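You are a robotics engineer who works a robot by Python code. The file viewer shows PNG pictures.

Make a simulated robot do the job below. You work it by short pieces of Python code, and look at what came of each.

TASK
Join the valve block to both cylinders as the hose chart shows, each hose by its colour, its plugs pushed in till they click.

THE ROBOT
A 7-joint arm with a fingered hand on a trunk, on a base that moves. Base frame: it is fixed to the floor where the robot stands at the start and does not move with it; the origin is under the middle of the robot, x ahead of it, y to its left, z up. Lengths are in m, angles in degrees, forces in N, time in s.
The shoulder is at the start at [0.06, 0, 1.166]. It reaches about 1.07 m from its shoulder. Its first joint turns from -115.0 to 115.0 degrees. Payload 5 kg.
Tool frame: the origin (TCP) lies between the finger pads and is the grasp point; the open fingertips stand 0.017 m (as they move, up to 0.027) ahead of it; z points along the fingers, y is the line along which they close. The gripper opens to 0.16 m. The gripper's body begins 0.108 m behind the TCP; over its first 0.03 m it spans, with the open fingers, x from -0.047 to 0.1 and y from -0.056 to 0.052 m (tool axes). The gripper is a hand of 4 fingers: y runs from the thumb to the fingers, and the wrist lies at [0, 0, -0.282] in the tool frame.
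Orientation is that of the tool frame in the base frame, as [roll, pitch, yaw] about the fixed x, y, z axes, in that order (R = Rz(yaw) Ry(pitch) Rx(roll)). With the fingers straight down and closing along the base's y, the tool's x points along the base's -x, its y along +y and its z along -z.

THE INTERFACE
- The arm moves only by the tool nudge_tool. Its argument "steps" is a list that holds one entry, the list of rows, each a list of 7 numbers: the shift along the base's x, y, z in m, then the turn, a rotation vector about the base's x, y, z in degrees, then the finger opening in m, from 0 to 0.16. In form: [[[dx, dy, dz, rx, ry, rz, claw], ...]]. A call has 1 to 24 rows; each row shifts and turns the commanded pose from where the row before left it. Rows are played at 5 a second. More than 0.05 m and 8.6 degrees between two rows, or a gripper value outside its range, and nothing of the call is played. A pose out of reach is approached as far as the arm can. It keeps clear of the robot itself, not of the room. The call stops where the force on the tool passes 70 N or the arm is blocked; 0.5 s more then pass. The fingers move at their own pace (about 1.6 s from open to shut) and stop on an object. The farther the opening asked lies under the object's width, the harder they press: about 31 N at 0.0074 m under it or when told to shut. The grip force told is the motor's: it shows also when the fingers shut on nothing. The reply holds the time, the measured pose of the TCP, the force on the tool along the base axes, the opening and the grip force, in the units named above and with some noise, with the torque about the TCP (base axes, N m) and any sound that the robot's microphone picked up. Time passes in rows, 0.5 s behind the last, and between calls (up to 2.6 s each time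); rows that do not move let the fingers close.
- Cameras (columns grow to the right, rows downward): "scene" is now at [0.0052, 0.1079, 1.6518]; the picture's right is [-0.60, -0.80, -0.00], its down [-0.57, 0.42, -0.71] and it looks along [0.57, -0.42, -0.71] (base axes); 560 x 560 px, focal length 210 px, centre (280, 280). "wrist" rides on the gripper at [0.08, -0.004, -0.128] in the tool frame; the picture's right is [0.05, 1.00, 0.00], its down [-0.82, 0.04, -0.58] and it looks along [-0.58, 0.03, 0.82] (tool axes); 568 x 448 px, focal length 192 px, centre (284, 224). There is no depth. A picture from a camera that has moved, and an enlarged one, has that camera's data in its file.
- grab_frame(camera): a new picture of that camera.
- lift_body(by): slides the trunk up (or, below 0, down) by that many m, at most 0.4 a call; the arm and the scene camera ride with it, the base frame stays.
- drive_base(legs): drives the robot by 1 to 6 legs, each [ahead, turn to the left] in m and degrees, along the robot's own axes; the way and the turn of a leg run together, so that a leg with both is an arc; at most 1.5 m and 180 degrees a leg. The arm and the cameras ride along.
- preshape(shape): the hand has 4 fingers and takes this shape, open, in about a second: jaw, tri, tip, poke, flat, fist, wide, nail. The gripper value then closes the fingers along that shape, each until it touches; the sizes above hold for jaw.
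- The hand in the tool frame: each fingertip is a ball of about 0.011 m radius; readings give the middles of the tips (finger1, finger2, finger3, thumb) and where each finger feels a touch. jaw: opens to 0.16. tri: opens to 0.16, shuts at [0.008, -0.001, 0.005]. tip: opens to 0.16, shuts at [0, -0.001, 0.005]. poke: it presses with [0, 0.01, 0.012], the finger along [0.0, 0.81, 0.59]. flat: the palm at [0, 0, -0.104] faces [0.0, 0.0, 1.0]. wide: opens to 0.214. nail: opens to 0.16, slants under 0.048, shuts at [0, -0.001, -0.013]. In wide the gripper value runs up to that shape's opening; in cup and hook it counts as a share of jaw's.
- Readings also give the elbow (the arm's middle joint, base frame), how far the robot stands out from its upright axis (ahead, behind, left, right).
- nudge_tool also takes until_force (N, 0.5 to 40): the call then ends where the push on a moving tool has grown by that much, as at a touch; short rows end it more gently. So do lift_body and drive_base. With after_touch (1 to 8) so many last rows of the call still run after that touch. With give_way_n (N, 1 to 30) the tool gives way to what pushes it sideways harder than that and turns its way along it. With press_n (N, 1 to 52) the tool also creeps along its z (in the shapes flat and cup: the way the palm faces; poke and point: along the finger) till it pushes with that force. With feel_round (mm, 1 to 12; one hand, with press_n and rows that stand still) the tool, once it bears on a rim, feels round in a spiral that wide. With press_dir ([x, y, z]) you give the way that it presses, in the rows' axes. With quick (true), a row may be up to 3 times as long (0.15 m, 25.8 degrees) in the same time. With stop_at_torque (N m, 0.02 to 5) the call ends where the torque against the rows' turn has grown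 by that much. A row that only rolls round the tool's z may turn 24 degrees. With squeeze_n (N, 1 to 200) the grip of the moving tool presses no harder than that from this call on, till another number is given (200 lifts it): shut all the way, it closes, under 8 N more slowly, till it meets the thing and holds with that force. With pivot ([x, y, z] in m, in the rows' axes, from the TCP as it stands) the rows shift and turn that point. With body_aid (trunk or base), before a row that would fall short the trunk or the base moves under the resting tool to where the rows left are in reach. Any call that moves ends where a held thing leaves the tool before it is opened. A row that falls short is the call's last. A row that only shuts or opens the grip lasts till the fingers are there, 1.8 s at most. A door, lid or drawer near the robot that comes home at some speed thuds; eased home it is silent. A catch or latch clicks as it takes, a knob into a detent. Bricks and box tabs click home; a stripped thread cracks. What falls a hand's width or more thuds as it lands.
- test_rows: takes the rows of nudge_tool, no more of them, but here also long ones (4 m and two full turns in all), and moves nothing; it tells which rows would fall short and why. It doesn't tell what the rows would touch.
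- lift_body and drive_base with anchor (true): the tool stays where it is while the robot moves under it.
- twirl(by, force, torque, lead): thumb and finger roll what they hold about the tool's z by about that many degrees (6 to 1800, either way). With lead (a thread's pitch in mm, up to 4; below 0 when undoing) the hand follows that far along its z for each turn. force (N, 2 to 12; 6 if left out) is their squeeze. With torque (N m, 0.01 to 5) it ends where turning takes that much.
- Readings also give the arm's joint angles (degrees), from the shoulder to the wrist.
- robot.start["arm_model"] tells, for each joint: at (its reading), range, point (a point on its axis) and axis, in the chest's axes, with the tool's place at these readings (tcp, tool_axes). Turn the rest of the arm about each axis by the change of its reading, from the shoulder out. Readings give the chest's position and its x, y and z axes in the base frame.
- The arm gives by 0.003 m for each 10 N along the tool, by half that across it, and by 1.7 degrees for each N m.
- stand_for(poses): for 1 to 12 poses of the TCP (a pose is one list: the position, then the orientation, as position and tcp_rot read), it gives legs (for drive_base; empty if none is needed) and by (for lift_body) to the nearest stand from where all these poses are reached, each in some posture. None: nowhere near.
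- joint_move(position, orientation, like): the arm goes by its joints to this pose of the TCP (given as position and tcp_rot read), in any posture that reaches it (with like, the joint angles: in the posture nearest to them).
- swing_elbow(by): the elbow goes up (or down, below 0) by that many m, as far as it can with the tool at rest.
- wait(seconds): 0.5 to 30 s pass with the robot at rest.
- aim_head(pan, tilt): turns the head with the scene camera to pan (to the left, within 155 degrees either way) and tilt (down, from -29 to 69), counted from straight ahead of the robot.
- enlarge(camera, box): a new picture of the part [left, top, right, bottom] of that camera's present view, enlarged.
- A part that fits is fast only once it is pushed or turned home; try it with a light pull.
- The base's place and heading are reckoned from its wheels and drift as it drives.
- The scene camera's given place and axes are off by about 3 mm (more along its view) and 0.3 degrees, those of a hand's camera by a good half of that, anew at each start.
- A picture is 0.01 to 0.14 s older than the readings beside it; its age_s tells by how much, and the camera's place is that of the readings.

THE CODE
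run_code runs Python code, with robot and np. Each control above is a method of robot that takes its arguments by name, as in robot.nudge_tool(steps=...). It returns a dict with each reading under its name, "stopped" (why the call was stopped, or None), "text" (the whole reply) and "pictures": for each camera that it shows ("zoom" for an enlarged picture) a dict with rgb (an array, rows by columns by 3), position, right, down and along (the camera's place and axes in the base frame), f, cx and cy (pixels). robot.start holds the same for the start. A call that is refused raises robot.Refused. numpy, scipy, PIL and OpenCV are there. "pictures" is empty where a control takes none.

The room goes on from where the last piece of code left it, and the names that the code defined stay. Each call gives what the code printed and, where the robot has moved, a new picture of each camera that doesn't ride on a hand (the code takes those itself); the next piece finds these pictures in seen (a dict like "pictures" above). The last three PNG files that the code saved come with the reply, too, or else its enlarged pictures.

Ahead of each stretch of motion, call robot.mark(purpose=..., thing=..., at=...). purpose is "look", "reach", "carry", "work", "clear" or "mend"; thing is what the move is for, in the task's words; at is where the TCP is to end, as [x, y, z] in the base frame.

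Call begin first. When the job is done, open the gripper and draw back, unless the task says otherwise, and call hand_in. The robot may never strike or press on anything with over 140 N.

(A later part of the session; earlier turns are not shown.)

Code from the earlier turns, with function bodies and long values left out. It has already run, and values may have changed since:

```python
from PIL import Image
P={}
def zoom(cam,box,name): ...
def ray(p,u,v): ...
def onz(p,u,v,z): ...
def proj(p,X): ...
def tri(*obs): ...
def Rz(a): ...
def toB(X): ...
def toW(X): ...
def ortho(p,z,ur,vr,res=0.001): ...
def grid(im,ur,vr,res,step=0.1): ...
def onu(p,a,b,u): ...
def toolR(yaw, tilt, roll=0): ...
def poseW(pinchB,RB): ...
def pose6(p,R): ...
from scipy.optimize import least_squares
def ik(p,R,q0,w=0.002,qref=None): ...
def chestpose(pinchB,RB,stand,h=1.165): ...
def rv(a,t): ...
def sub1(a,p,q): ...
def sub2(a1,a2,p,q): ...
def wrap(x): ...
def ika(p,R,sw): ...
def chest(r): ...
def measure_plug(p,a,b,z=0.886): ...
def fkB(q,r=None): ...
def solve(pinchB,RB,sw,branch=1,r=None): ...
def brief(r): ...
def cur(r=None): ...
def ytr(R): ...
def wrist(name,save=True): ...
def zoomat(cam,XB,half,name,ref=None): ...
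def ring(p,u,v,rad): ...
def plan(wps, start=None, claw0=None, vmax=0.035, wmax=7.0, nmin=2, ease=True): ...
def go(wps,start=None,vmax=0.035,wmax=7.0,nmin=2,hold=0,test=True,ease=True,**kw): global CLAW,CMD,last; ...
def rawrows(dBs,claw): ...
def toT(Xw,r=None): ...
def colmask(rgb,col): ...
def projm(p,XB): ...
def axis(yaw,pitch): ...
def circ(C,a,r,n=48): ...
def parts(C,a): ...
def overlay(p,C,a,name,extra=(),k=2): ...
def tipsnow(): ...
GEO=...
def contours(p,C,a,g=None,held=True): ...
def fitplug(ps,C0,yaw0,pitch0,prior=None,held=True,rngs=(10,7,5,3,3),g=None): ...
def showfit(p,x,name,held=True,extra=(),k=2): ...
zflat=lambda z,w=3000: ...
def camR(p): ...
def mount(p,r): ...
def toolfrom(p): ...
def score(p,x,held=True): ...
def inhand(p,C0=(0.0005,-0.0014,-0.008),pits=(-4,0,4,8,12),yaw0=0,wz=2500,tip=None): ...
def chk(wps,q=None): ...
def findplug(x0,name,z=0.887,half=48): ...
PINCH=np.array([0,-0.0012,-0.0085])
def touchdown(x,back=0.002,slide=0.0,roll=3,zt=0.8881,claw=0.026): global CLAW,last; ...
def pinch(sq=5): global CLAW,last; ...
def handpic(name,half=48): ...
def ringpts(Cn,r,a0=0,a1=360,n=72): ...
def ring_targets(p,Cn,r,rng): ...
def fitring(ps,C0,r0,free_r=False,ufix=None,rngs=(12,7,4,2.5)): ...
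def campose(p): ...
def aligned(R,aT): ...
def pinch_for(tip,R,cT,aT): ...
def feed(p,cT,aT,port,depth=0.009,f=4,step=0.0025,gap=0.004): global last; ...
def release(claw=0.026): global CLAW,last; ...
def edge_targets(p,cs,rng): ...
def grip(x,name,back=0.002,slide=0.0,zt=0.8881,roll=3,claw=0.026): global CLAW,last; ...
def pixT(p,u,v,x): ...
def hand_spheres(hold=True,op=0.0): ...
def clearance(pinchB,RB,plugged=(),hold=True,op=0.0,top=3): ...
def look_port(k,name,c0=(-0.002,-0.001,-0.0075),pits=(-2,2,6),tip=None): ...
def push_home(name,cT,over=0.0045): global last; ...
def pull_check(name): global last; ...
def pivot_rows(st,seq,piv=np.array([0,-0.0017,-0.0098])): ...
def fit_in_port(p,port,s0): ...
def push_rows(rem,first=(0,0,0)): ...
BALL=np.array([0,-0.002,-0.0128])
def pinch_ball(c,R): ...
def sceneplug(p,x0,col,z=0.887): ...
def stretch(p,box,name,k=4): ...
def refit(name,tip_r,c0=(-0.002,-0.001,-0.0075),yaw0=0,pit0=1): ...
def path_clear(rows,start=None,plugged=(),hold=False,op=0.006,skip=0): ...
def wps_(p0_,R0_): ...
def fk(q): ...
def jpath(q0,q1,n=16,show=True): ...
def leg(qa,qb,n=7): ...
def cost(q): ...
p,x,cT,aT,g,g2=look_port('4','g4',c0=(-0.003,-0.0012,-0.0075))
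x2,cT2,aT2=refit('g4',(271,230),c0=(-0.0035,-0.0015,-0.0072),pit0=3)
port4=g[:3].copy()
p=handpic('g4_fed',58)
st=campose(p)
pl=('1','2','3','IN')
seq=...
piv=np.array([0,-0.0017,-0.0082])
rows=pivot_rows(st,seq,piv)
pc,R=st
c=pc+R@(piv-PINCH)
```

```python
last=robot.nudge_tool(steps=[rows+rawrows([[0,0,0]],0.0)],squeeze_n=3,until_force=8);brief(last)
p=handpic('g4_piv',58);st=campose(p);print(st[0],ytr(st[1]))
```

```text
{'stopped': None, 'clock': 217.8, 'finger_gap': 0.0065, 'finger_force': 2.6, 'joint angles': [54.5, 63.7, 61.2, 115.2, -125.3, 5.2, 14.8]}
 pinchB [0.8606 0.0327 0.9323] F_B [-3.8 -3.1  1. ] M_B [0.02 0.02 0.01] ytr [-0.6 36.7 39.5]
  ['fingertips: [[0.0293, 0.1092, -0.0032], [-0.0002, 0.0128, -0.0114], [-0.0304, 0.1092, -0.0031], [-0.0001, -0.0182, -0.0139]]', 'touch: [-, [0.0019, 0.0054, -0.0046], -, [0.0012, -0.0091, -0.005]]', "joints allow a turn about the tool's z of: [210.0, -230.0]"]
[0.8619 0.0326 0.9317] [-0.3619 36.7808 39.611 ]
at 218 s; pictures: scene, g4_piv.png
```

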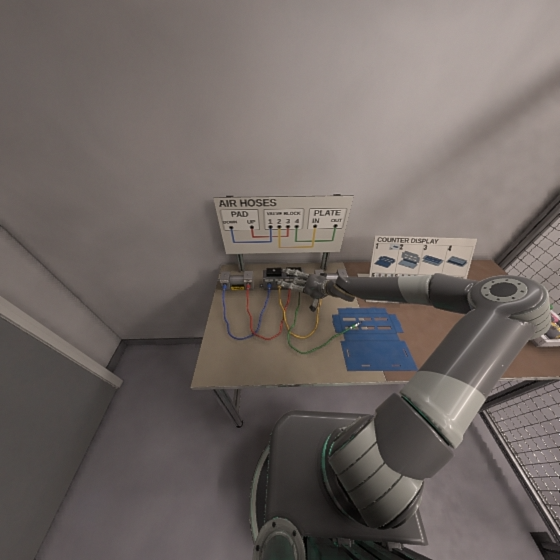

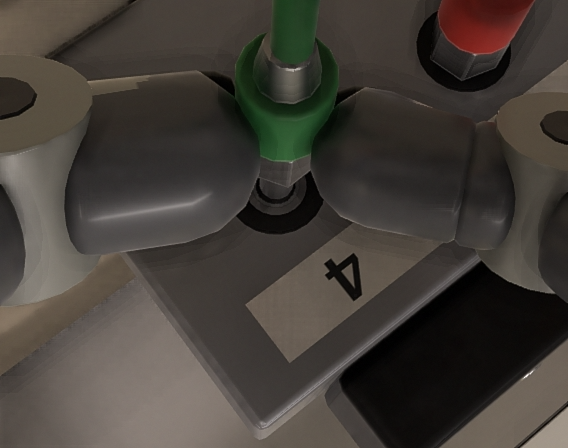

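```python
print(GEO)
pr=zoomat('wrist',np.array([0.875,0.033,0.9275]),30,'g4_pivr',P['g4_piv_full'])
print('hole centre ->',onu(p,276,195,0.895))
for u in (0.860,0.863,0.866):
    xx=np.array([u,port4[1],port4[2],0,0]);P['tmp%d'%int(u*1000)]=showfit(pr,xx,None,extra=[ringpts(port4,0.0095)],k=1)
Image.fromarray(np.hstack([P['tmp860'],P['tmp863'],P['tmp866']])).save('cand.png')
```

```text
{'rs': 0.0077, 'hs': 0.008, 'hex': 0.019, 'tip': 0.0493, 'rst': 0.003, 'tail': -0.016, 'fil': 0.0018, 'rc': 0.005, 'rct': 0.0036, 'rh': 0.003, 'rf': 0.0073}
hole centre -> [0.895  0.0323 0.9304]
at 218 s; pictures: g4_pivr.png, cand.png
```

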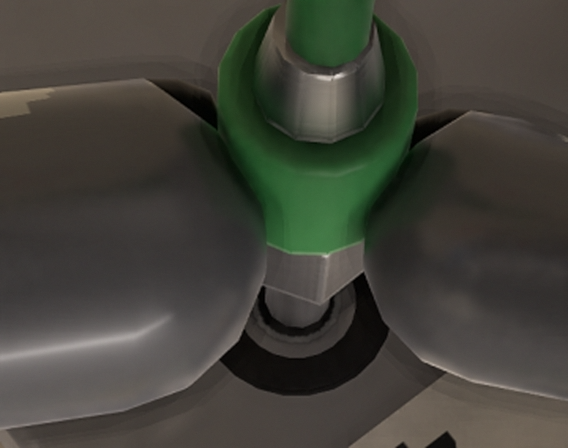

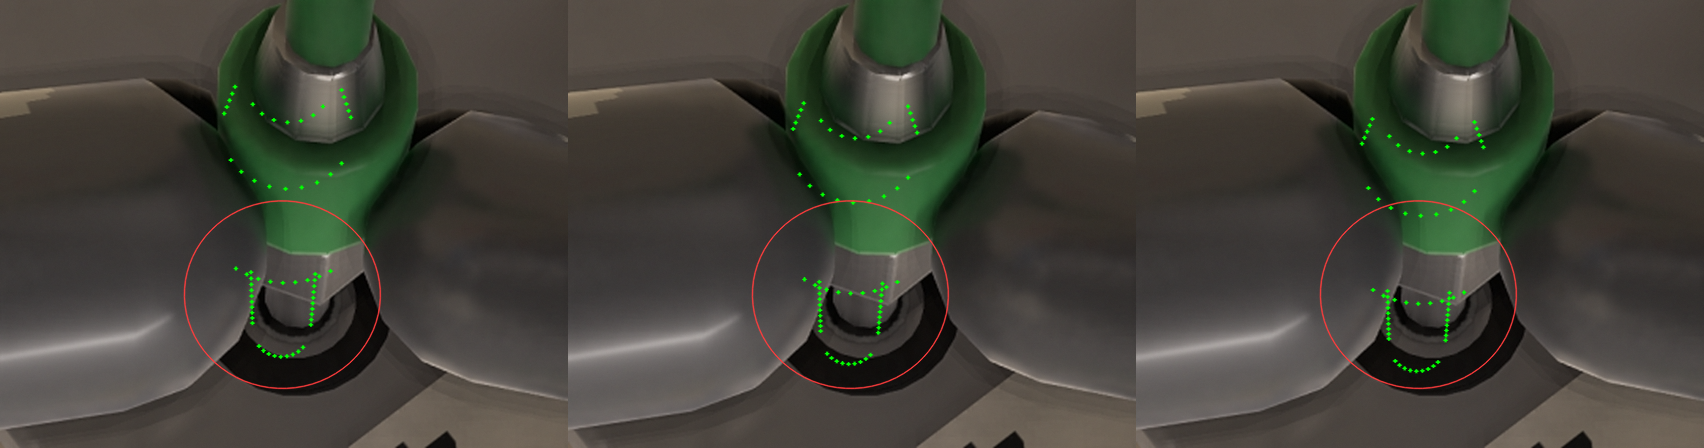

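```python
def curvedist(p,X,pts):
    uv=projm(p,X);out=[]
    for q in pts:
        d=np.linalg.norm(uv-q,axis=1);i=int(np.clip(d.argmin(),1,len(uv)-2));t=uv[i+1]-uv[i-1];t/=np.linalg.norm(t);out.append(np.cross(t,np.array(q)-uv[i]))
    return np.array(out)
def circ(p,C,a,r,lim=100):
    o=toB(p['position']);d=o-C;n=d-a*(a@d);n/=np.linalg.norm(n);t=np.cross(a,n)
    return np.array([C+r*(n*np.cos(h)+t*np.sin(h)) for h in np.radians(np.linspace(-lim,lim,121))])
def manualfit(pr,port,ring,tail,junc,front,s0):
    ex=np.array([1.,0,0])
    r=least_squares(lambda y:curvedist(pr,circ(pr,np.r_[0.895,y],ex,0.0095,179),ring),port[1:],x_scale=1e-3);po=np.r_[0.895,r.x];print('port',po,np.abs(r.fun).max())
    def f(y):
        a=axis(y[1],y[2]);C=po-a*y[0]
        return np.r_[curvedist(pr,circ(pr,C+a*GEO['tail'],a,GEO['rh']),tail),curvedist(pr,circ(pr,C-a*GEO['hs'],a,GEO['rc']),junc),curvedist(pr,circ(pr,C+a*GEO['hs'],a,GEO['rf']),front)]
    r=least_squares(f,[s0,0,0],x_scale=[1e-3,1,1]);y=r.x;a=axis(y[1],y[2]);C=po-a*y[0];t,R=toolfrom(pr)
    print('s,yaw,pitch',y,'res',np.abs(r.fun).mean(),'C',C,'in tool',R.T@(C-t));return po,np.r_[C,y[1:]]
import warnings;warnings.simplefilter('ignore')
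def curvedist(p,X,pts):
    uv=projm(p,X);out=[]
    for q in pts:
        d=np.linalg.norm(uv-q,axis=1);i=int(np.clip(d.argmin(),1,len(uv)-2));t=uv[i+1]-uv[i-1];t/=np.linalg.norm(t);e=np.array(q)-uv[i];out.append(t[0]*e[1]-t[1]*e[0])
    return np.array(out)
po,xx=manualfit(pr,port4,[(221,362),(250,385),(295,395),(340,386),(372,362),(388,328)],[(288,47),(305,63),(330,67),(355,60),(372,40)],[(270,115),(298,136),(332,142),(362,130),(380,105)],[(268,243),(298,253),(328,254),(362,241)],0.032)
showfit(pr,xx,'cand',extra=[ringpts(po,0.0095)],k=1);
s=robot.grab_frame(camera='scene')['pictures']['scene']
ps=zoomat('scene',np.array([0.86,0.033,0.93]),20,'g4_scene',s)
```

```text
port [0.895  0.0334 0.9287] 1.4068837282403908
s,yaw,pitch [  0.0072 -39.558   30.3355] res 17.848805471461098 C [0.8902 0.0374 0.9251] in tool [-0.0177 -0.0016  0.015 ]
at 218 s; pictures: cand.png, g4_scene.png
```

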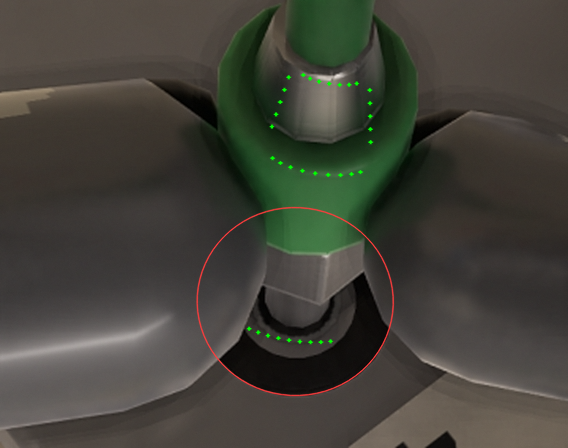

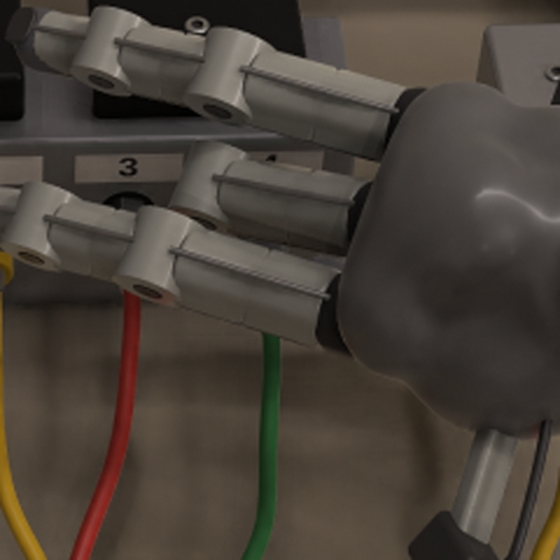

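```python
def absdist(p,X,pts):
    uv=projm(p,X);out=[]
    for q in pts:
        a=uv[:-1];b=uv[1:];e=b-a;t=np.clip(((q-a)*e).sum(1)/(e*e).sum(1),0,1);out.append(np.linalg.norm(a+e*t[:,None]-q,axis=1).min())
    return np.array(out)
def plugfit2(pr,po,tail,junc,front,s0):
    def f(y):
        a=axis(y[1],y[2]);C=po-a*y[0]
        return np.r_[absdist(pr,circ(pr,C+a*GEO['tail'],a,GEO['rh']),np.array(tail)),absdist(pr,circ(pr,C-a*GEO['hs'],a,GEO['rc']),np.array(junc)),absdist(pr,circ(pr,C+a*GEO['hs'],a,GEO['rf']),np.array(front))]
    best=None
    for ya in (-3,0,3):
      for pi in (-3,0,3):
        r=least_squares(f,[s0,ya,pi],x_scale=[1e-3,1,1],bounds=([0.018,-10,-10],[0.05,10,10]))
        if best is None or r.cost<best.cost: best=r
    y=best.x;a=axis(y[1],y[2]);C=po-a*y[0];t,R=toolfrom(pr)
    print('s,yaw,pitch',y,'res',np.abs(best.fun).mean(),'C',C,'in tool',R.T@(C-t));return np.r_[C,y[1:]]
xx=plugfit2(pr,po,[(288,47),(305,63),(330,67),(355,60),(372,40)],[(270,115),(298,136),(332,142),(362,130),(380,105)],[(268,243),(298,253),(328,254),(362,241)],0.034)
showfit(pr,xx,'cand',extra=[ringpts(po,0.0095)],k=1);
t,R=toolfrom(pr);print('ball centre',t+R@BALL)
```

```text
s,yaw,pitch [ 0.0383 -3.4057  1.9983] res 1.6870619985082218 C [0.8568 0.0357 0.9274] in tool [ 0.0073 -0.0016 -0.0074]
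ball centre [0.8593 0.0298 0.9339]
at 218 s; pictures: cand.png
```

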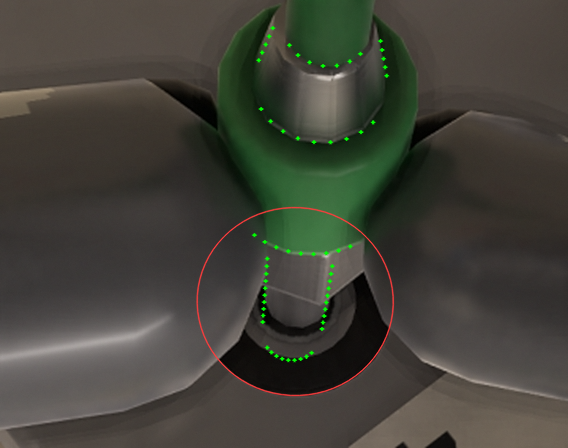

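```python
m=colmask(pr['rgb'],'g')
for y in (70,80,90,100,110): 
    xs=np.where(m[y])[0];print(y,xs.min(),xs.max(),xs.max()-xs.min()+1)
for s_ in (0.030,0.034,0.038):
    C=po-axis(*xx[3:])*s_;a=axis(*xx[3:]);uv=projm(pr,circ(pr,C-a*0.0068,a,0.0077,179));print(s_,uv[:,0].max()-uv[:,0].min())
# same measure in the picture before the pivot
p1=P['g4_fed'];m1=colmask(p1['rgb'],'g')
print(last['text'].split('touch')[1][:80])
```

```text
70 220 415 196
80 219 415 197
90 219 416 198
100 218 416 199
110 216 415 200
0.03 197.0017967059154
0.034 202.28318304007104
0.038 207.8555455776828
: [-, [0.0019, 0.0054, -0.0046], -, [0.0012, -0.0091, -0.005]]
joint angles: [54
at 218 s; pictures: none, as the robot has not moved
```

```python
rows=rawrows([[0,-0.0012,0.0004],[0.001,-0.0006,0.0002],[0.002,0,0],[0.002,0,0],[0.0015,0,0],[0,0,0]],0.0)
print(path_clear(rows,start=st,plugged=pl,hold=True,op=0))
last=robot.nudge_tool(steps=[rows],squeeze_n=9,until_force=6);brief(last)
p=handpic('g4_b',58);st=campose(p);print(st[0],ytr(st[1]))
pr=zoomat('wrist',np.array([0.88,0.033,0.9275]),30,'g4_br',P['g4_b_full'])
```

```text
[((3.1, 'plugIN', 'tK1'), 1), ((3.1, 'plugIN', 'tK1'), 2), ((3.1, 'plugIN', 'tK1'), 2)]
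{'stopped': None, 'clock': 219.4, 'finger_gap': 0.0065, 'finger_force': 8.9, 'joint angles': [53.7, 63.2, 60.4, 114.2, -124.3, 3.7, 15.1]}
 pinchB [0.8669 0.0313 0.9321] F_B [-4.6 -0.7  0.5] M_B [-0.02  0.02  0.02] ytr [-0.4 36.8 39.8]
  ['fingertips: [[0.03, 0.0952, 0.0032], [-0.0002, 0.0128, -0.0114], [-0.0297, 0.0953, 0.004], [-0.0001, -0.0182, -0.0139]]', 'touch: [-, [0.0012, 0.0048, -0.0029], -, [0.0012, -0.0092, -0.0042]]', "joints allow a turn about the tool's z of: [220.0, -230.0]"]
[0.8666 0.0317 0.9319] [-0.1767 36.9322 39.8439]
at 219 s; pictures: scene, g4_b.png, g4_br.png
```

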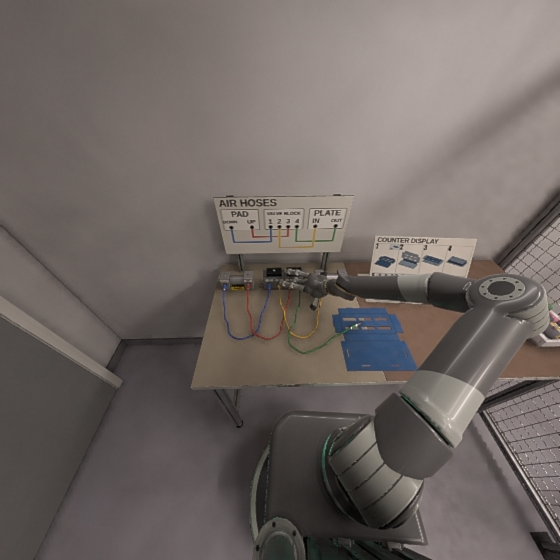

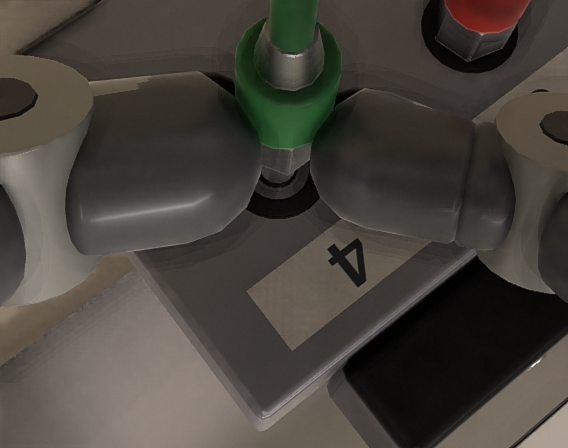

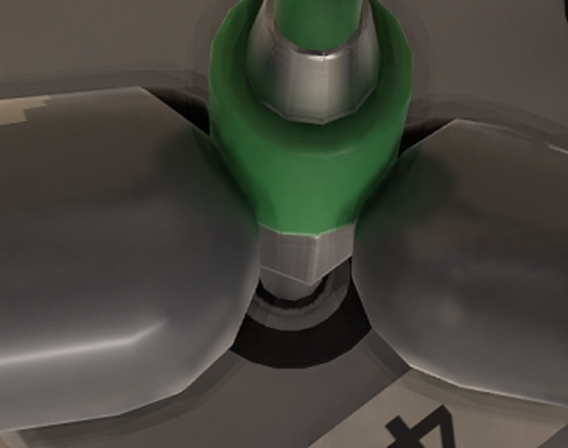

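```python
ex=np.array([1.,0,0])
ring=np.array([(233,347),(262,362),(292,369),(325,363),(352,348),(371,327)])
r=least_squares(lambda y:absdist(pr,circ(pr,np.r_[0.895,y],ex,0.0095,179),ring),po[1:],x_scale=1e-3);po=np.r_[0.895,r.x];print('port',po,np.abs(r.fun).max())
tail=np.array([(278,30),(295,47),(322,53),(348,45)]);junc=np.array([(262,98),(288,118),(324,123),(354,111),(374,85)]);front=np.array([(258,223),(290,233),(320,234),(354,222)])
def f(y):
    a=axis(y[1],y[2]);C=po-a*y[0];uv=projm(pr,circ(pr,C-a*0.0068,a,0.00765,179))
    return np.r_[absdist(pr,circ(pr,C+a*GEO['tail'],a,GEO['rh']),tail),absdist(pr,circ(pr,C-a*GEO['hs'],a,GEO['rc']),junc),absdist(pr,circ(pr,C+a*GEO['hs'],a,GEO['rf']),front),2*(uv[:,0].min()-209),2*(uv[:,0].max()-412),2*absdist(pr,circ(pr,C+a*0.019,a,0.0073),np.array([(312,285)]))]
best=min((least_squares(f,[0.034,ya,pi],x_scale=[1e-3,1,1],bounds=([0.018,-10,-10],[0.05,10,10])) for ya in (-3,0,3) for pi in (-3,0,3)),key=lambda r:r.cost)
y=best.x;a=axis(y[1],y[2]);C=po-a*y[0];print(y,np.abs(best.fun).mean(),C)
showfit(pr,np.r_[C,y[1:]],'cand',extra=[ringpts(po,0.0095)],k=1);
t,R=toolfrom(pr);print('ball',t+R@BALL)
```

```text
port [0.895  0.0341 0.9278] 1.7297832270140927
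[ 0.0347 -2.7367  2.2006] 2.6202754038794716 [0.8604 0.0358 0.9265]
ball [0.864  0.0289 0.934 ]
at 219 s; pictures: cand.png
```

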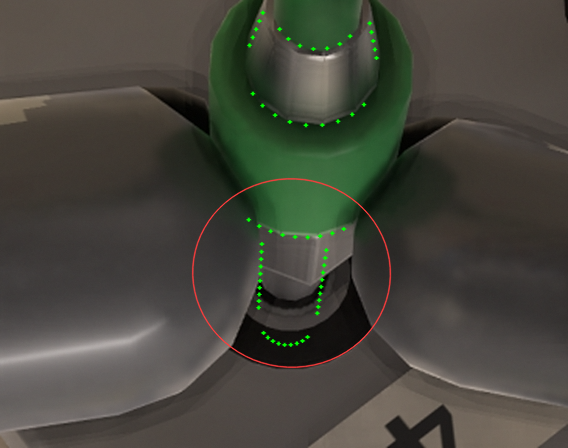

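```python
Rf=toolR(0,36,40)
tgt=pinch_ball([0.8585,0.0347,0.9268],Rf);print(tgt,clearance(tgt,Rf,pl,True,0.005,3),clearance(tgt,Rf,pl,False,0.005,3),clearance(tgt+[0.0165,0,0],Rf,pl,True,0,3))
print(clearance(st[0],st[1],pl,True,0.005,3))
rows=rawrows([[-0.0012,0.0004,0]],0.022)+plan([(tgt,Rf,0.022)],start=(st[0]+[-0.0004,0.0004,0],st[1]),claw0=0.022,vmax=0.004,nmin=3,ease=False)+rawrows([[0,0,0]],0.022)
print(len(rows))
last=robot.nudge_tool(steps=[rows],until_force=4);CLAW=0.022;brief(last)
p=handpic('g4_c',58);st=campose(p);t,R=toolfrom(p);print(st[0],ytr(st[1]),'ball',t+R@BALL)
pr=zoomat('wrist',np.array([0.87,0.034,0.9275]),34,'g4_cr',P['g4_c_full'])
```

```text
[0.861  0.0375 0.9246] [(6.9, 'table', 'tK2'), (9.9, 'solL', 'f3'), (10.0, 'plugIN', 'tK1')] [(6.9, 'table', 'tK2'), (10.0, 'plugIN', 'tK1'), (13.6, 'plug3', 'f2')] [(4.3, 'solL', 'f3'), (6.5, 'block', 'tK2'), (8.2, 'solR', 'f3')]
[(2.1, 'plugIN', 'tK1'), (13.3, 'solR', 'f3'), (14.1, 'table', 'tK2')]
5
{'stopped': None, 'clock': 220.9, 'finger_gap': 0.0235, 'finger_force': 0.1, 'joint angles': [52.3, 62.7, 58.9, 114.1, -123.5, 2.6, 15.4]}
 pinchB [0.8625 0.0384 0.9239] F_B [-0.7 -0.1  0.7] M_B [-0.01 -0.01  0.  ] ytr [-0.4 35.5 39.7]
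  ['fingertips: [[0.0295, 0.1243, -0.014], [0.0002, 0.0226, -0.0122], [-0.0297, 0.1237, -0.014], [0.0, -0.0243, -0.0142]]', "joints allow a turn about the tool's z of: [220.0, -230.0]"]
[0.8635 0.0378 0.9232] [-0.0367 35.7297 39.82  ] ball [0.861  0.035  0.9254]
at 221 s; pictures: scene, g4_c.png, g4_cr.png
```

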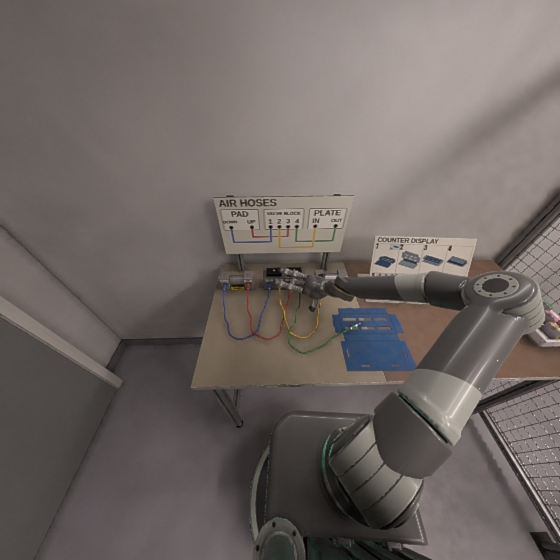

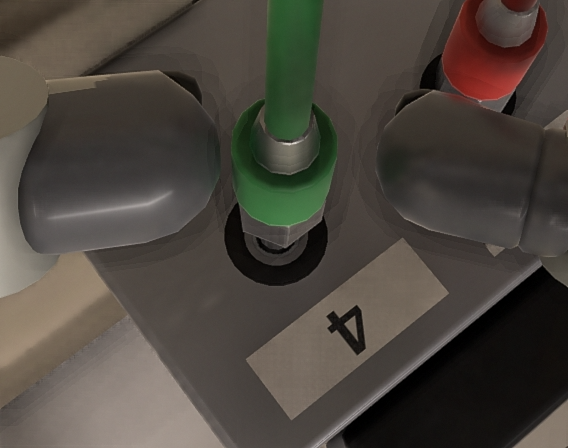

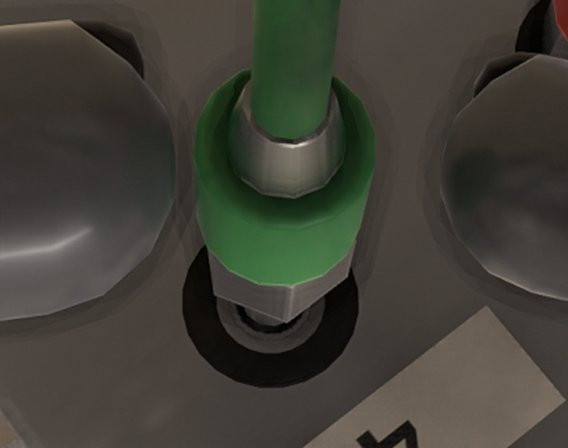

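```python
def socketfit(pr,po,ring,tail,junc,front,xl,xr,hexc,s0=0.034):
    ring,tail,junc,front=map(np.array,(ring,tail,junc,front))
    r=least_squares(lambda y:absdist(pr,circ(pr,np.r_[0.895,y],ex,0.0095,179),ring),po[1:],x_scale=1e-3);po=np.r_[0.895,r.x];print('port',po,np.abs(r.fun).max())
    def f(y):
        a=axis(y[1],y[2]);C=po-a*y[0];uv=projm(pr,circ(pr,C-a*0.0068,a,0.00765,179))
        return np.r_[absdist(pr,circ(pr,C+a*GEO['tail'],a,GEO['rh']),tail),absdist(pr,circ(pr,C-a*GEO['hs'],a,GEO['rc']),junc),absdist(pr,circ(pr,C+a*GEO['hs'],a,GEO['rf']),front),2*(uv[:,0].min()-xl),2*(uv[:,0].max()-xr),2*absdist(pr,circ(pr,C+a*0.019,a,0.0073),np.array([hexc]))]
    best=min((least_squares(f,[s0,ya,pi],x_scale=[1e-3,1,1],bounds=([0.018,-10,-10],[0.05,10,10])) for ya in (-3,0,3) for pi in (-3,0,3)),key=lambda r:r.cost)
    y=best.x;a=axis(y[1],y[2]);C=po-a*y[0];t,R=toolfrom(pr);print(y,np.abs(best.fun).mean(),C,'in tool',R.T@(C-t),'ball',t+R@BALL)
    showfit(pr,np.r_[C,y[1:]],'cand',extra=[ringpts(po,0.0095)],k=1);return po,C,y
po,C,y=socketfit(pr,po,[(183,300),(192,338),(225,374),(272,387),(322,372),(352,336),(358,300),(195,262)],[(250,118),(268,136),(295,142),(322,130)],[(238,175),(258,193),(292,198),(322,188),(342,160)],[(228,268),(256,283),(292,286),(325,275)],195,376,(288,322))
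```

```text
port [0.895  0.0334 0.9278] 2.5066503458841205
[ 0.0345 -1.8212  1.8174] 2.33432520824327 [0.8605 0.0345 0.9267] in tool [-0.0003 -0.0016 -0.0142] ball [0.861  0.035  0.9254]
at 221 s; pictures: cand.png
```

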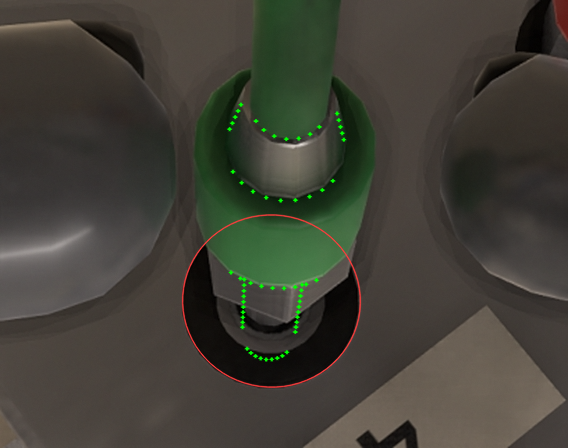

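```python
last=robot.nudge_tool(steps=[rawrows([[-0.0018,0,0]],0.014)+rawrows([[0,0,0]],0.0)],squeeze_n=19);CLAW=0.0;brief(last)
assert abs(last['ft_force'][0])<6 and last['finger_gap']>0.003
rows=push_rows(0.0205,first=(0.001,-0.0007,0.0007))
last=robot.nudge_tool(steps=[rows],until_force=22,squeeze_n=19);brief(last)
p=handpic('g4_push',58);st=campose(p);t,R=toolfrom(p);print(st[0],ytr(st[1]),'ball',t+R@BALL)
```

```text
{'stopped': None, 'clock': 222.6, 'finger_gap': 0.0105, 'finger_force': 18.9, 'joint angles': [52.5, 62.9, 59.0, 114.3, -123.6, 2.8, 15.2]}
 pinchB [0.8597 0.0395 0.9249] F_B [ 0.1 -0.6 -0.1] M_B [0.01 0.   0.04] ytr [-0.1 35.7 39.6]
  ['fingertips: [[0.0301, 0.1119, -0.0053], [0.0006, 0.0138, -0.0131], [-0.0297, 0.1108, -0.004], [-0.0005, -0.0182, -0.0155]]', 'touch: [-, [-0.0009, 0.006, -0.0135], -, [0.0, -0.0078, -0.0151]]', "joints allow a turn about the tool's z of: [220.0, -230.0]"]
{'stopped': None, 'clock': 224.9, 'finger_gap': 0.0107, 'finger_force': 18.8, 'joint angles': [49.4, 61.6, 56.3, 111.2, -121.1, -0.4, 16.3]}
 pinchB [0.8767 0.0375 0.9239] F_B [-13.9  -1.1  -1.6] M_B [ 0.02 -0.12 -0.12] ytr [-0.2 35.7 39.9]
  ['fingertips: [[0.0301, 0.094, 0.0046], [-0.0005, 0.0127, -0.0136], [-0.0302, 0.0958, 0.0038], [-0.0005, -0.0182, -0.0155]]', 'touch: [-, [-0.0015, 0.0059, -0.0155], -, [-0.0004, -0.009, -0.0153]]', "joints allow a turn about the tool's z of: [360.0, -230.0]"]
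[0.8765 0.0375 0.924 ] [ 0.0026 35.8063 40.0337] ball [0.874  0.0346 0.9261]
at 225 s; pictures: scene, g4_push.png
```

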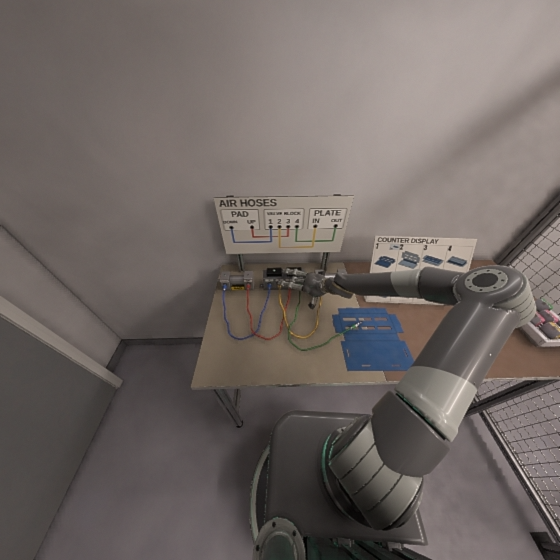

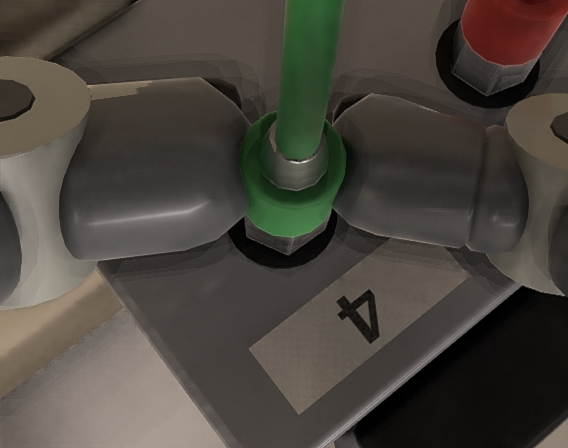

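```python
print('heard' in last['text'])
last=robot.nudge_tool(steps=[rawrows([[0.0013,0,0],[0.0013,0,0]],0.0)],until_force=10,squeeze_n=19);brief(last)
p=handpic('g4_push2',58);st=campose(p);t,R=toolfrom(p);print(st[0],ytr(st[1]),'ball',t+R@BALL)
```

```text
False
{'stopped': None, 'clock': 225.6, 'finger_gap': 0.0109, 'finger_force': 18.8, 'joint angles': [49.0, 61.4, 55.9, 110.7, -120.8, -0.8, 16.5]}
 pinchB [0.8772 0.0375 0.924 ] F_B [-16.5  -0.5  -3.8] M_B [ 0.06 -0.16 -0.11] ytr [-0.2 35.7 39.9]
  ['fingertips: [[0.0301, 0.094, 0.0046], [-0.0005, 0.0127, -0.0136], [-0.0302, 0.0958, 0.0038], [-0.0005, -0.0182, -0.0155]]', 'touch: [-, [-0.0008, 0.0059, -0.0148], -, [0.0001, -0.0086, -0.0149]]', "joints allow a turn about the tool's z of: [170.0, -230.0]", 'heard: snap']
[0.8785 0.0385 0.9235] [-0.019  35.8377 39.9388] ball [0.8759 0.0356 0.9256]
at 226 s; pictures: scene, g4_push2.png
```

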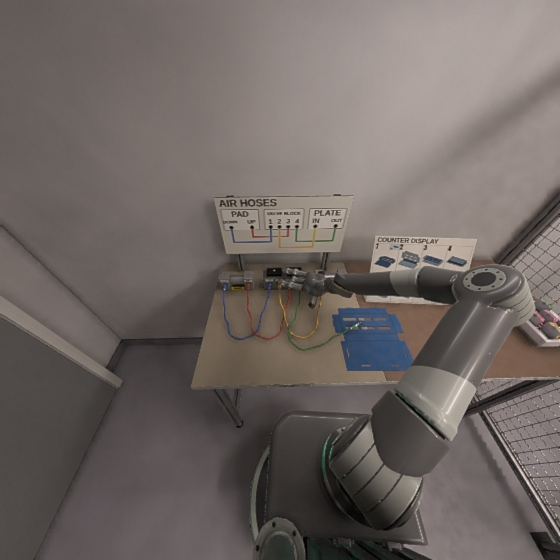

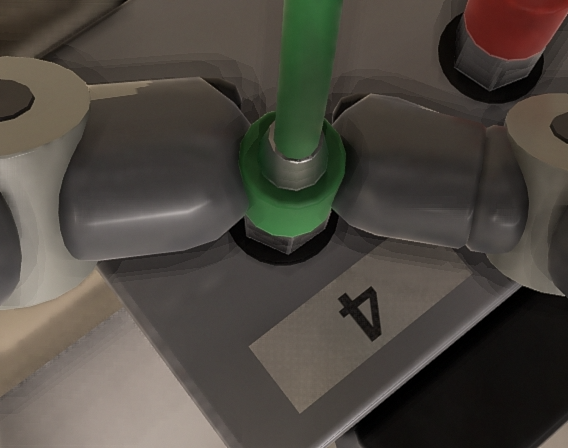

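```python
pull_check('g4_pull')
```

```text
{'stopped': None, 'clock': 226.7, 'finger_gap': 0.0093, 'finger_force': 19.3, 'joint angles': [50.0, 61.9, 56.8, 111.5, -121.2, 0.0, 15.7]}
 pinchB [0.8761 0.0369 0.9234] F_B [ 4.3  0.2 -1. ] M_B [0.02 0.03 0.04] ytr [-0.  35.9 39.9]
  ['mean force: [2.16, -1.17, -0.35]', 'fingertips: [[0.0301, 0.094, 0.0046], [-0.0005, 0.0127, -0.0136], [-0.0302, 0.0958, 0.0038], [-0.0005, -0.0182, -0.0155]]', 'touch: [-, [-0.0012, 0.0064, -0.0142], -, [-0.0004, -0.0088, -0.0152]]', "joints allow a turn about the tool's z of: [360.0, -230.0]"]
[0.8778 0.0369 0.9249]
at 227 s; pictures: scene, g4_pull.png
```

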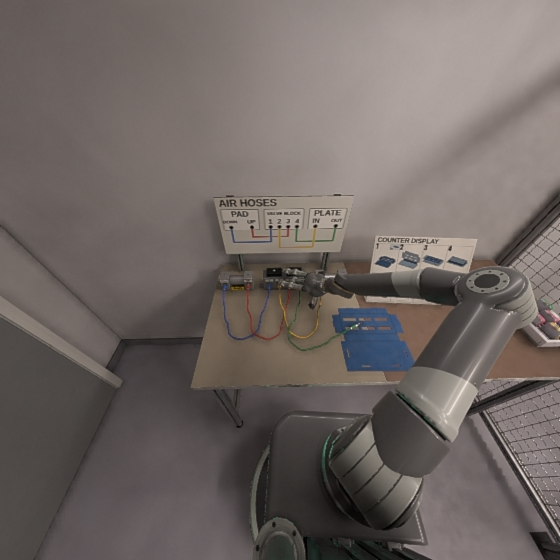

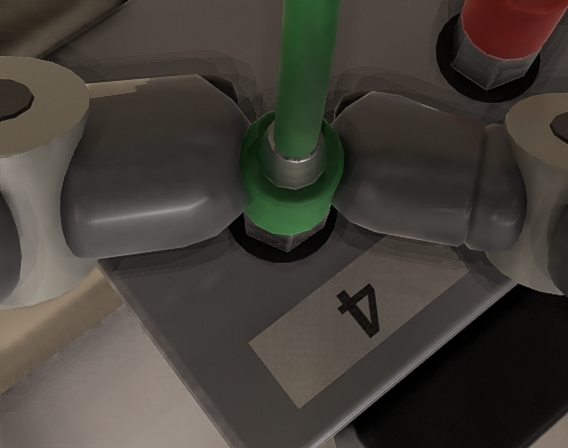

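```python
last=robot.nudge_tool(steps=[rawrows([[-0.0015,0,0],[0,0,0],[0,0,0]],0.0)]);brief(last)
p=handpic('g4_pull2',58);st=campose(p);print(st[0])
s=robot.grab_frame(camera='scene')['pictures']['scene']
ps=zoomat('scene',np.array([0.67,-0.19,0.889]),47,'gF_scene',s)
```

```text
{'stopped': None, 'clock': 227.4, 'finger_gap': 0.009, 'finger_force': 19.7, 'joint angles': [50.0, 61.8, 56.8, 111.5, -121.1, -0.1, 15.7]}
 pinchB [0.8758 0.0369 0.9234] F_B [ 6.  -0.7 -0.2] M_B [0.   0.04 0.08] ytr [-0.  35.9 39.9]
  ['mean force: [5.93, -2.76, -0.02]', 'fingertips: [[0.0301, 0.094, 0.0046], [-0.0005, 0.0127, -0.0136], [-0.0302, 0.0958, 0.0038], [0.0002, -0.0178, -0.0135]]', 'touch: [-, [-0.0008, 0.0061, -0.0145], -, [0.0, -0.009, -0.0154]]', "joints allow a turn about the tool's z of: [220.0, -230.0]"]
[0.8776 0.0369 0.9249]
at 227 s; pictures: scene, g4_pull2.png, gF_scene.png
```

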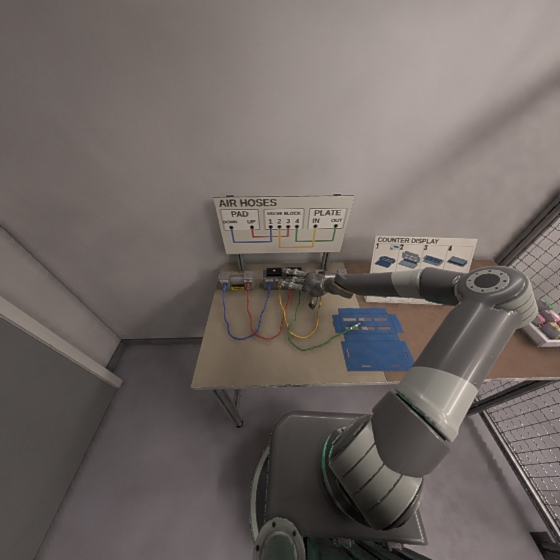

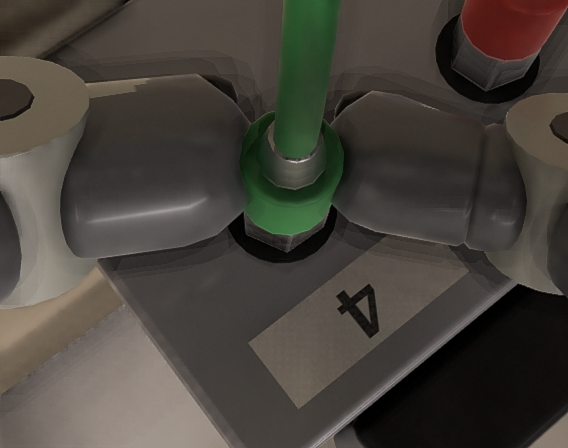

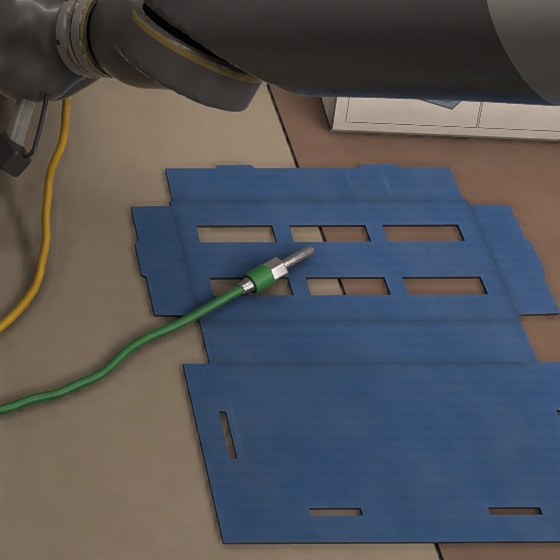

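```python
pz=zoomat('scene',np.array([0.67,-0.185,0.889]),20,'gF_scene2',s)
A,ya,L=measure_plug(ps,(261,277),(313,250),0.889);print(A,ya,L)
gF=np.r_[A,ya,0]
try: gF=sceneplug(pz,gF,'g',0.889);showfit(pz,gF,'gF_fit',False,k=1)
except Exception as e: print(e)
for px in ((209,278),(289,278),(213,295),(293,295),(197,226),(274,226),(199,242),(276,242)): print(px,toB(onz(ps,*px,0.882)))
for sw in (-20,0,20,40,60):
    for br in (-1,1):
        try: q=solve(gF[:3]+[0,0,0.04],toolR(gF[3],0,3),sw,br);print(sw,br,np.round(q,0))
        except Exception as e: print(sw,br,'fail')
print(clearance(gF[:3],toolR(gF[3],0,3),pl+('4',),False,0.006,4))
```

```text
[ 0.6742 -0.1778  0.889 ] -64.10027238189392 0.04824500438918407
min() iterable argument is empty
(209, 278) [ 0.6789 -0.1437  0.882 ]
(289, 278) [ 0.6772 -0.2004  0.882 ]
(213, 295) [ 0.6651 -0.1431  0.882 ]
(293, 295) [ 0.6634 -0.1992  0.882 ]
(197, 226) [ 0.723  -0.1458  0.882 ]
(274, 226) [ 0.7213 -0.2023  0.882 ]
(199, 242) [ 0.7091 -0.1439  0.882 ]
(276, 242) [ 0.7074 -0.1998  0.882 ]
-20 -1 [ -20.   33.  -43.  118. -129.  -48.  114.]
-20 1 [-20.  33. -43. 118.  26.  48. -91.]
0 -1 [   9.   26.   -8.  118. -159.  -40.  135.]
0 1 [  9.  26.  -8. 118.  -0.  40. -66.]
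20 -1 [ 48.  31.  37. 118. 164. -43. 168.]
20 1 [ 44.  30.  32. 118. -33.  42. -38.]
40 -1 [  65.   43.   61.  118.  144.  -55. -171.]
40 1 [ 65.  43.  60. 118. -64.  55. -20.]
60 -1 [  74.   61.   77.  118.  132.  -74. -153.]
60 1 [ 73.  59.  76. 118. -87.  72. -15.]
[(1.3, 'table', 't'), (33.4, 'plugIN', 'f1'), (85.5, 'capOUT', 'f3'), (91.3, 'barL', 'f3')]
at 227 s; pictures: gF_scene2.png
```

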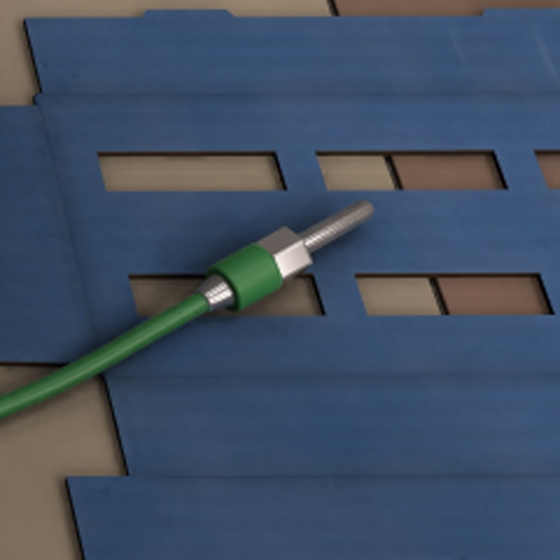

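```python
gF=np.r_[measure_plug(pz,(245,277),(372,207),0.8885)[0],measure_plug(pz,(245,277),(372,207),0.8885)[1],0];print(gF,measure_plug(pz,(245,277),(372,207),0.8885)[2])
gF[0]-=0.001
pl=('1','2','3','4','IN')
pa,Ra=st;Rg=toolR(gF[3],0,3)
wps=[(pa+[-0.016,-0.007,0.013],Ra,0.024),(pa+[-0.055,-0.025,0.06],toolR(-4,32,35),0.026),([0.745,-0.085,1.03],toolR(-32,15,18),0.026),(gF[:3]-axis(gF[3],0)*0.012+[0,0,0.09],toolR(gF[3]+4,2,5),0.026),(gF[:3]-axis(gF[3],0)*0.006+[0,0,0.035],Rg,0.026)]
rows=plan(wps,start=st,claw0=0.022,vmax=0.03,wmax=6);print(len(rows))
print(path_clear(rows,start=st,plugged=('1','2','3','IN'),hold=False,op=0.005),path_clear(rows,start=st,plugged=('1','2','3','IN'),hold=True,op=0.005))
print(clearance(pa,Ra,('1','2','3','IN'),True,0.005),clearance(pa,Ra,('1','2','3','IN'),False,0.005))
print(robot.test_rows(steps=[rows])['text'][:150]);chk(wps)
```

```text
[  0.6732  -0.1763   0.8885 -62.8736   0.    ] 0.051154762198790435
17
[((0.1, 'plugIN', 'tK1'), 1), ((2.5, 'plugIN', 'tK1'), 0), ((2.8, 'plugIN', 'tbase'), 1)] [((0.1, 'plugIN', 'tK1'), 1), ((2.5, 'plugIN', 'tK1'), 0), ((2.8, 'plugIN', 'tbase'), 1)]
[(4.6, 'solL', 'f3'), (7.2, 'block', 'tK2'), (7.3, 'table', 'tK2')] [(7.2, 'block', 'tK2'), (7.3, 'table', 'tK2'), (8.4, 'plugIN', 'tK1')]
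every row is in reach
fingertips at the last pose, as now bent (base frame): [[0.652, -0.359, 0.914], [0.574, -0.397, 0.928], [0.659, -0.419, 0.915], 
[  53.   59.   58.  114. -120.   -1.   16.] 0.0 elbow [ 0.44 -0.29  1.35] wrist [ 0.7  -0.11  1.11] head dist 0.504
[  51.   40.   53.  121. -117.   -9.   29.] 0.0 elbow [ 0.4  -0.22  1.44] wrist [ 0.67 -0.11  1.18] head dist 0.448
[  26.   13.   19.  123. -156.  -29.  105.] 0.0 elbow [ 0.34 -0.07  1.53] wrist [ 0.64 -0.12  1.28] head dist 0.285
[  14.   18.   -1.  121. -164.  -42.  136.] 0.0 elbow [ 0.37 -0.07  1.52] wrist [ 0.64 -0.17  1.25] head dist 0.305
[  13.   26.   -3.  119. -164.  -38.  137.] 0.0 elbow [ 0.42 -0.08  1.5 ] wrist [ 0.66 -0.18  1.2 ] head dist 0.352
at 227 s; pictures: scene
```

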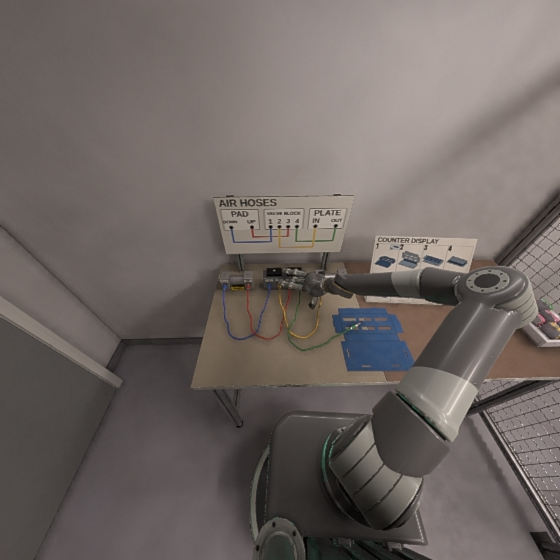

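```python
wps[0]=(pa+[-0.019,-0.0005,0.005],Ra,0.024);wps[1]=(pa+[-0.058,-0.012,0.055],toolR(-3,33,35),0.026)
wps.insert(1,(pa+[-0.036,-0.003,0.024],toolR(0,35,38),0.025))
rows=plan(wps,start=st,claw0=0.022,vmax=0.03,wmax=6);pcs=path_clear(rows,start=st,plugged=('1','2','3','IN'),hold=False,op=0.005);print(len(rows),pcs)
assert pcs[0][0][0]>3
robot.mark(purpose='clear',thing='green hose plug in port 4',at=[float(x) for x in poseW(*wps[2][:2])[0]])
release(0.022)
robot.mark(purpose='reach',thing='second plug of the green hose',at=[float(x) for x in poseW(gF[:3],Rg)[0]])
go(wps,start=st,vmax=0.03,wmax=6)
x=findplug(gF,'gF_lo',0.8885,half=48);print(x-gF)
```

```text
17 [((5.6, 'plugIN', 'tK1'), 1), ((6.1, 'plugIN', 'tK1'), 1), ((8.2, 'plugIN', 'tK1'), 0)]
{'stopped': None, 'clock': 228.3, 'finger_gap': 0.0179, 'finger_force': 0.0, 'joint angles': [50.0, 61.8, 56.9, 111.6, -121.1, 0.1, 15.6]}
 pinchB [0.8756 0.0381 0.9252] F_B [-0.2 -0.2  0.6] M_B [0. 0. 0.] ytr [-0.3 35.8 39.8]
  ['fingertips: [[0.0295, 0.0991, 0.0034], [-0.0001, 0.0188, -0.012], [-0.0299, 0.0991, 0.0017], [0.0007, -0.0234, -0.0138]]', "joints allow a turn about the tool's z of: [360.0, -230.0]"]
17 rows
{'stopped': None, 'clock': 232.3, 'finger_gap': 0.0245, 'finger_force': 0.1, 'joint angles': [-1.5, 27.4, -19.5, 119.6, -150.2, -39.4, 126.2]}
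 pinchB [ 0.6678 -0.1717  0.9207] F_B [ 0.5  0.5 -0.9] M_B [-0.   -0.04  0.  ] ytr [-62.7   0.1   2.9]
  ['fingertips: [[0.0295, 0.125, -0.015], [-0.001, 0.023, -0.0126], [-0.03, 0.1244, -0.0151], [0.0, -0.0244, -0.0144]]', "joints allow a turn about the tool's z of: [70.0, -310.0]"]
plug [  0.67    -0.1758   0.8885 -63.2965   2.7857] score 0.94 res 0.32
[-0.0022  0.0006 -0.     -0.4229  2.7857]
at 232 s; pictures: scene, gF_lo.png
```

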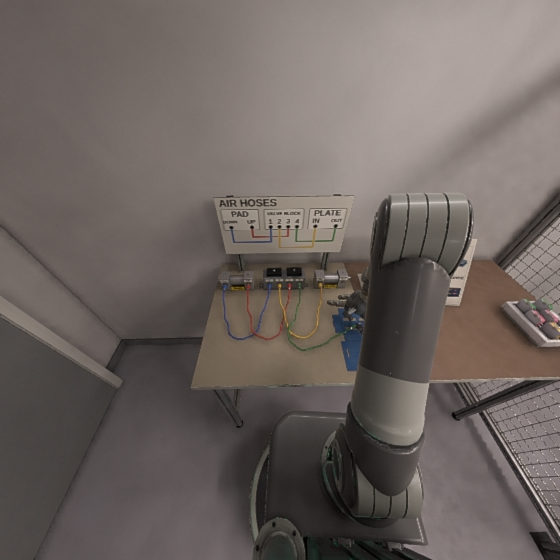

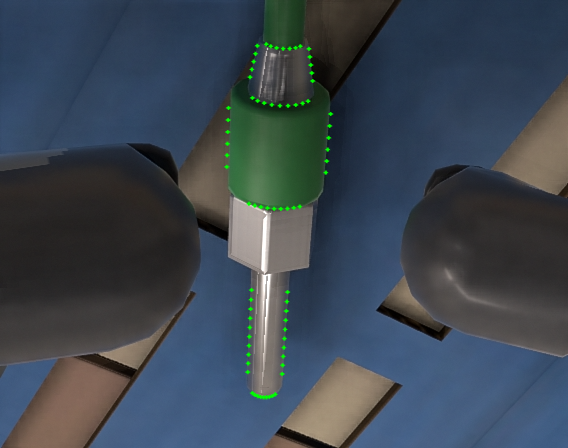

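```python
gF=x.copy()
grip(gF,'gF_grip',back=0.003,zt=0.8901)
p=handpic('gF_held',58);xh,cT,aT=inhand(p,C0=(-0.003,-0.001,-0.0075),pits=(-2,2,6));showfit(p,xh,'gF_held',k=1);
```

```text
{'stopped': "stopped in row 12: the force on the tool changed by as much as was asked; the commanded pose now lies on the row's line, as far along as the tool got", 'clock': 235.4, 'finger_gap': 0.0253, 'finger_force': 0.1, 'joint angles': [-3.2, 31.6, -21.6, 119.4, -145.0, -36.3, 121.0]}
 pinchB [ 0.6689 -0.1725  0.8901] F_B [ 1.6 -0.2  2.5] M_B [-0.04  0.07  0.02] ytr [-63.7   0.2   2.8]
  ['fingertips: [[0.0295, 0.125, -0.015], [-0.001, 0.023, -0.0126], [-0.03, 0.1244, -0.0151], [0.0, -0.0244, -0.0144]]', 'touch: [-, -, -, [-0.0001, -0.0262, -0.0016]]', "joints allow a turn about the tool's z of: [70.0, -300.0]", "stopped in row 12: the force on the tool changed by as much as was asked; the commanded pose now lies on the row's line, as far along as the tool got"]
before pinch [-0.0041 -0.0008 -0.0067] [-63.4453   2.9267] 0.4769400882307615
{'stopped': None, 'clock': 238.0, 'finger_gap': 0.0091, 'finger_force': 5.1, 'joint angles': [-2.6, 31.4, -21.1, 119.7, -144.5, -35.8, 119.9]}
 pinchB [ 0.6695 -0.1722  0.8904] F_B [0.8 0.5 2.6] M_B [ 0.11 -0.23  0.01] ytr [-63.6   0.2   3.5]
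  ['mean force: [1.73, 0.14, 3.39]', 'fingertips: [[0.0304, 0.1058, -0.0015], [-0.0006, 0.0123, -0.0121], [-0.03, 0.1042, -0.0011], [0.0003, -0.0191, -0.0136]]', 'touch: [[0.0292, 0.106, 0.0091], [0.0005, 0.005, -0.0082], [-0.0285, 0.1011, 0.0067], [0.0, -0.0088, -0.0106]]', "joints allow a turn about the tool's z of: [70.0, -300.0]"]
plug in tool [-0.0039 -0.0016 -0.0077] pitch 2.6 yaw -0.0 res 0.26 score 0.95 
  bench [  0.6707  -0.1736   0.8901 -63.7205   2.7252] tip [ 0.6925 -0.2178  0.8924]
at 238 s; pictures: scene, gF_grip.png, gF_held.png
```

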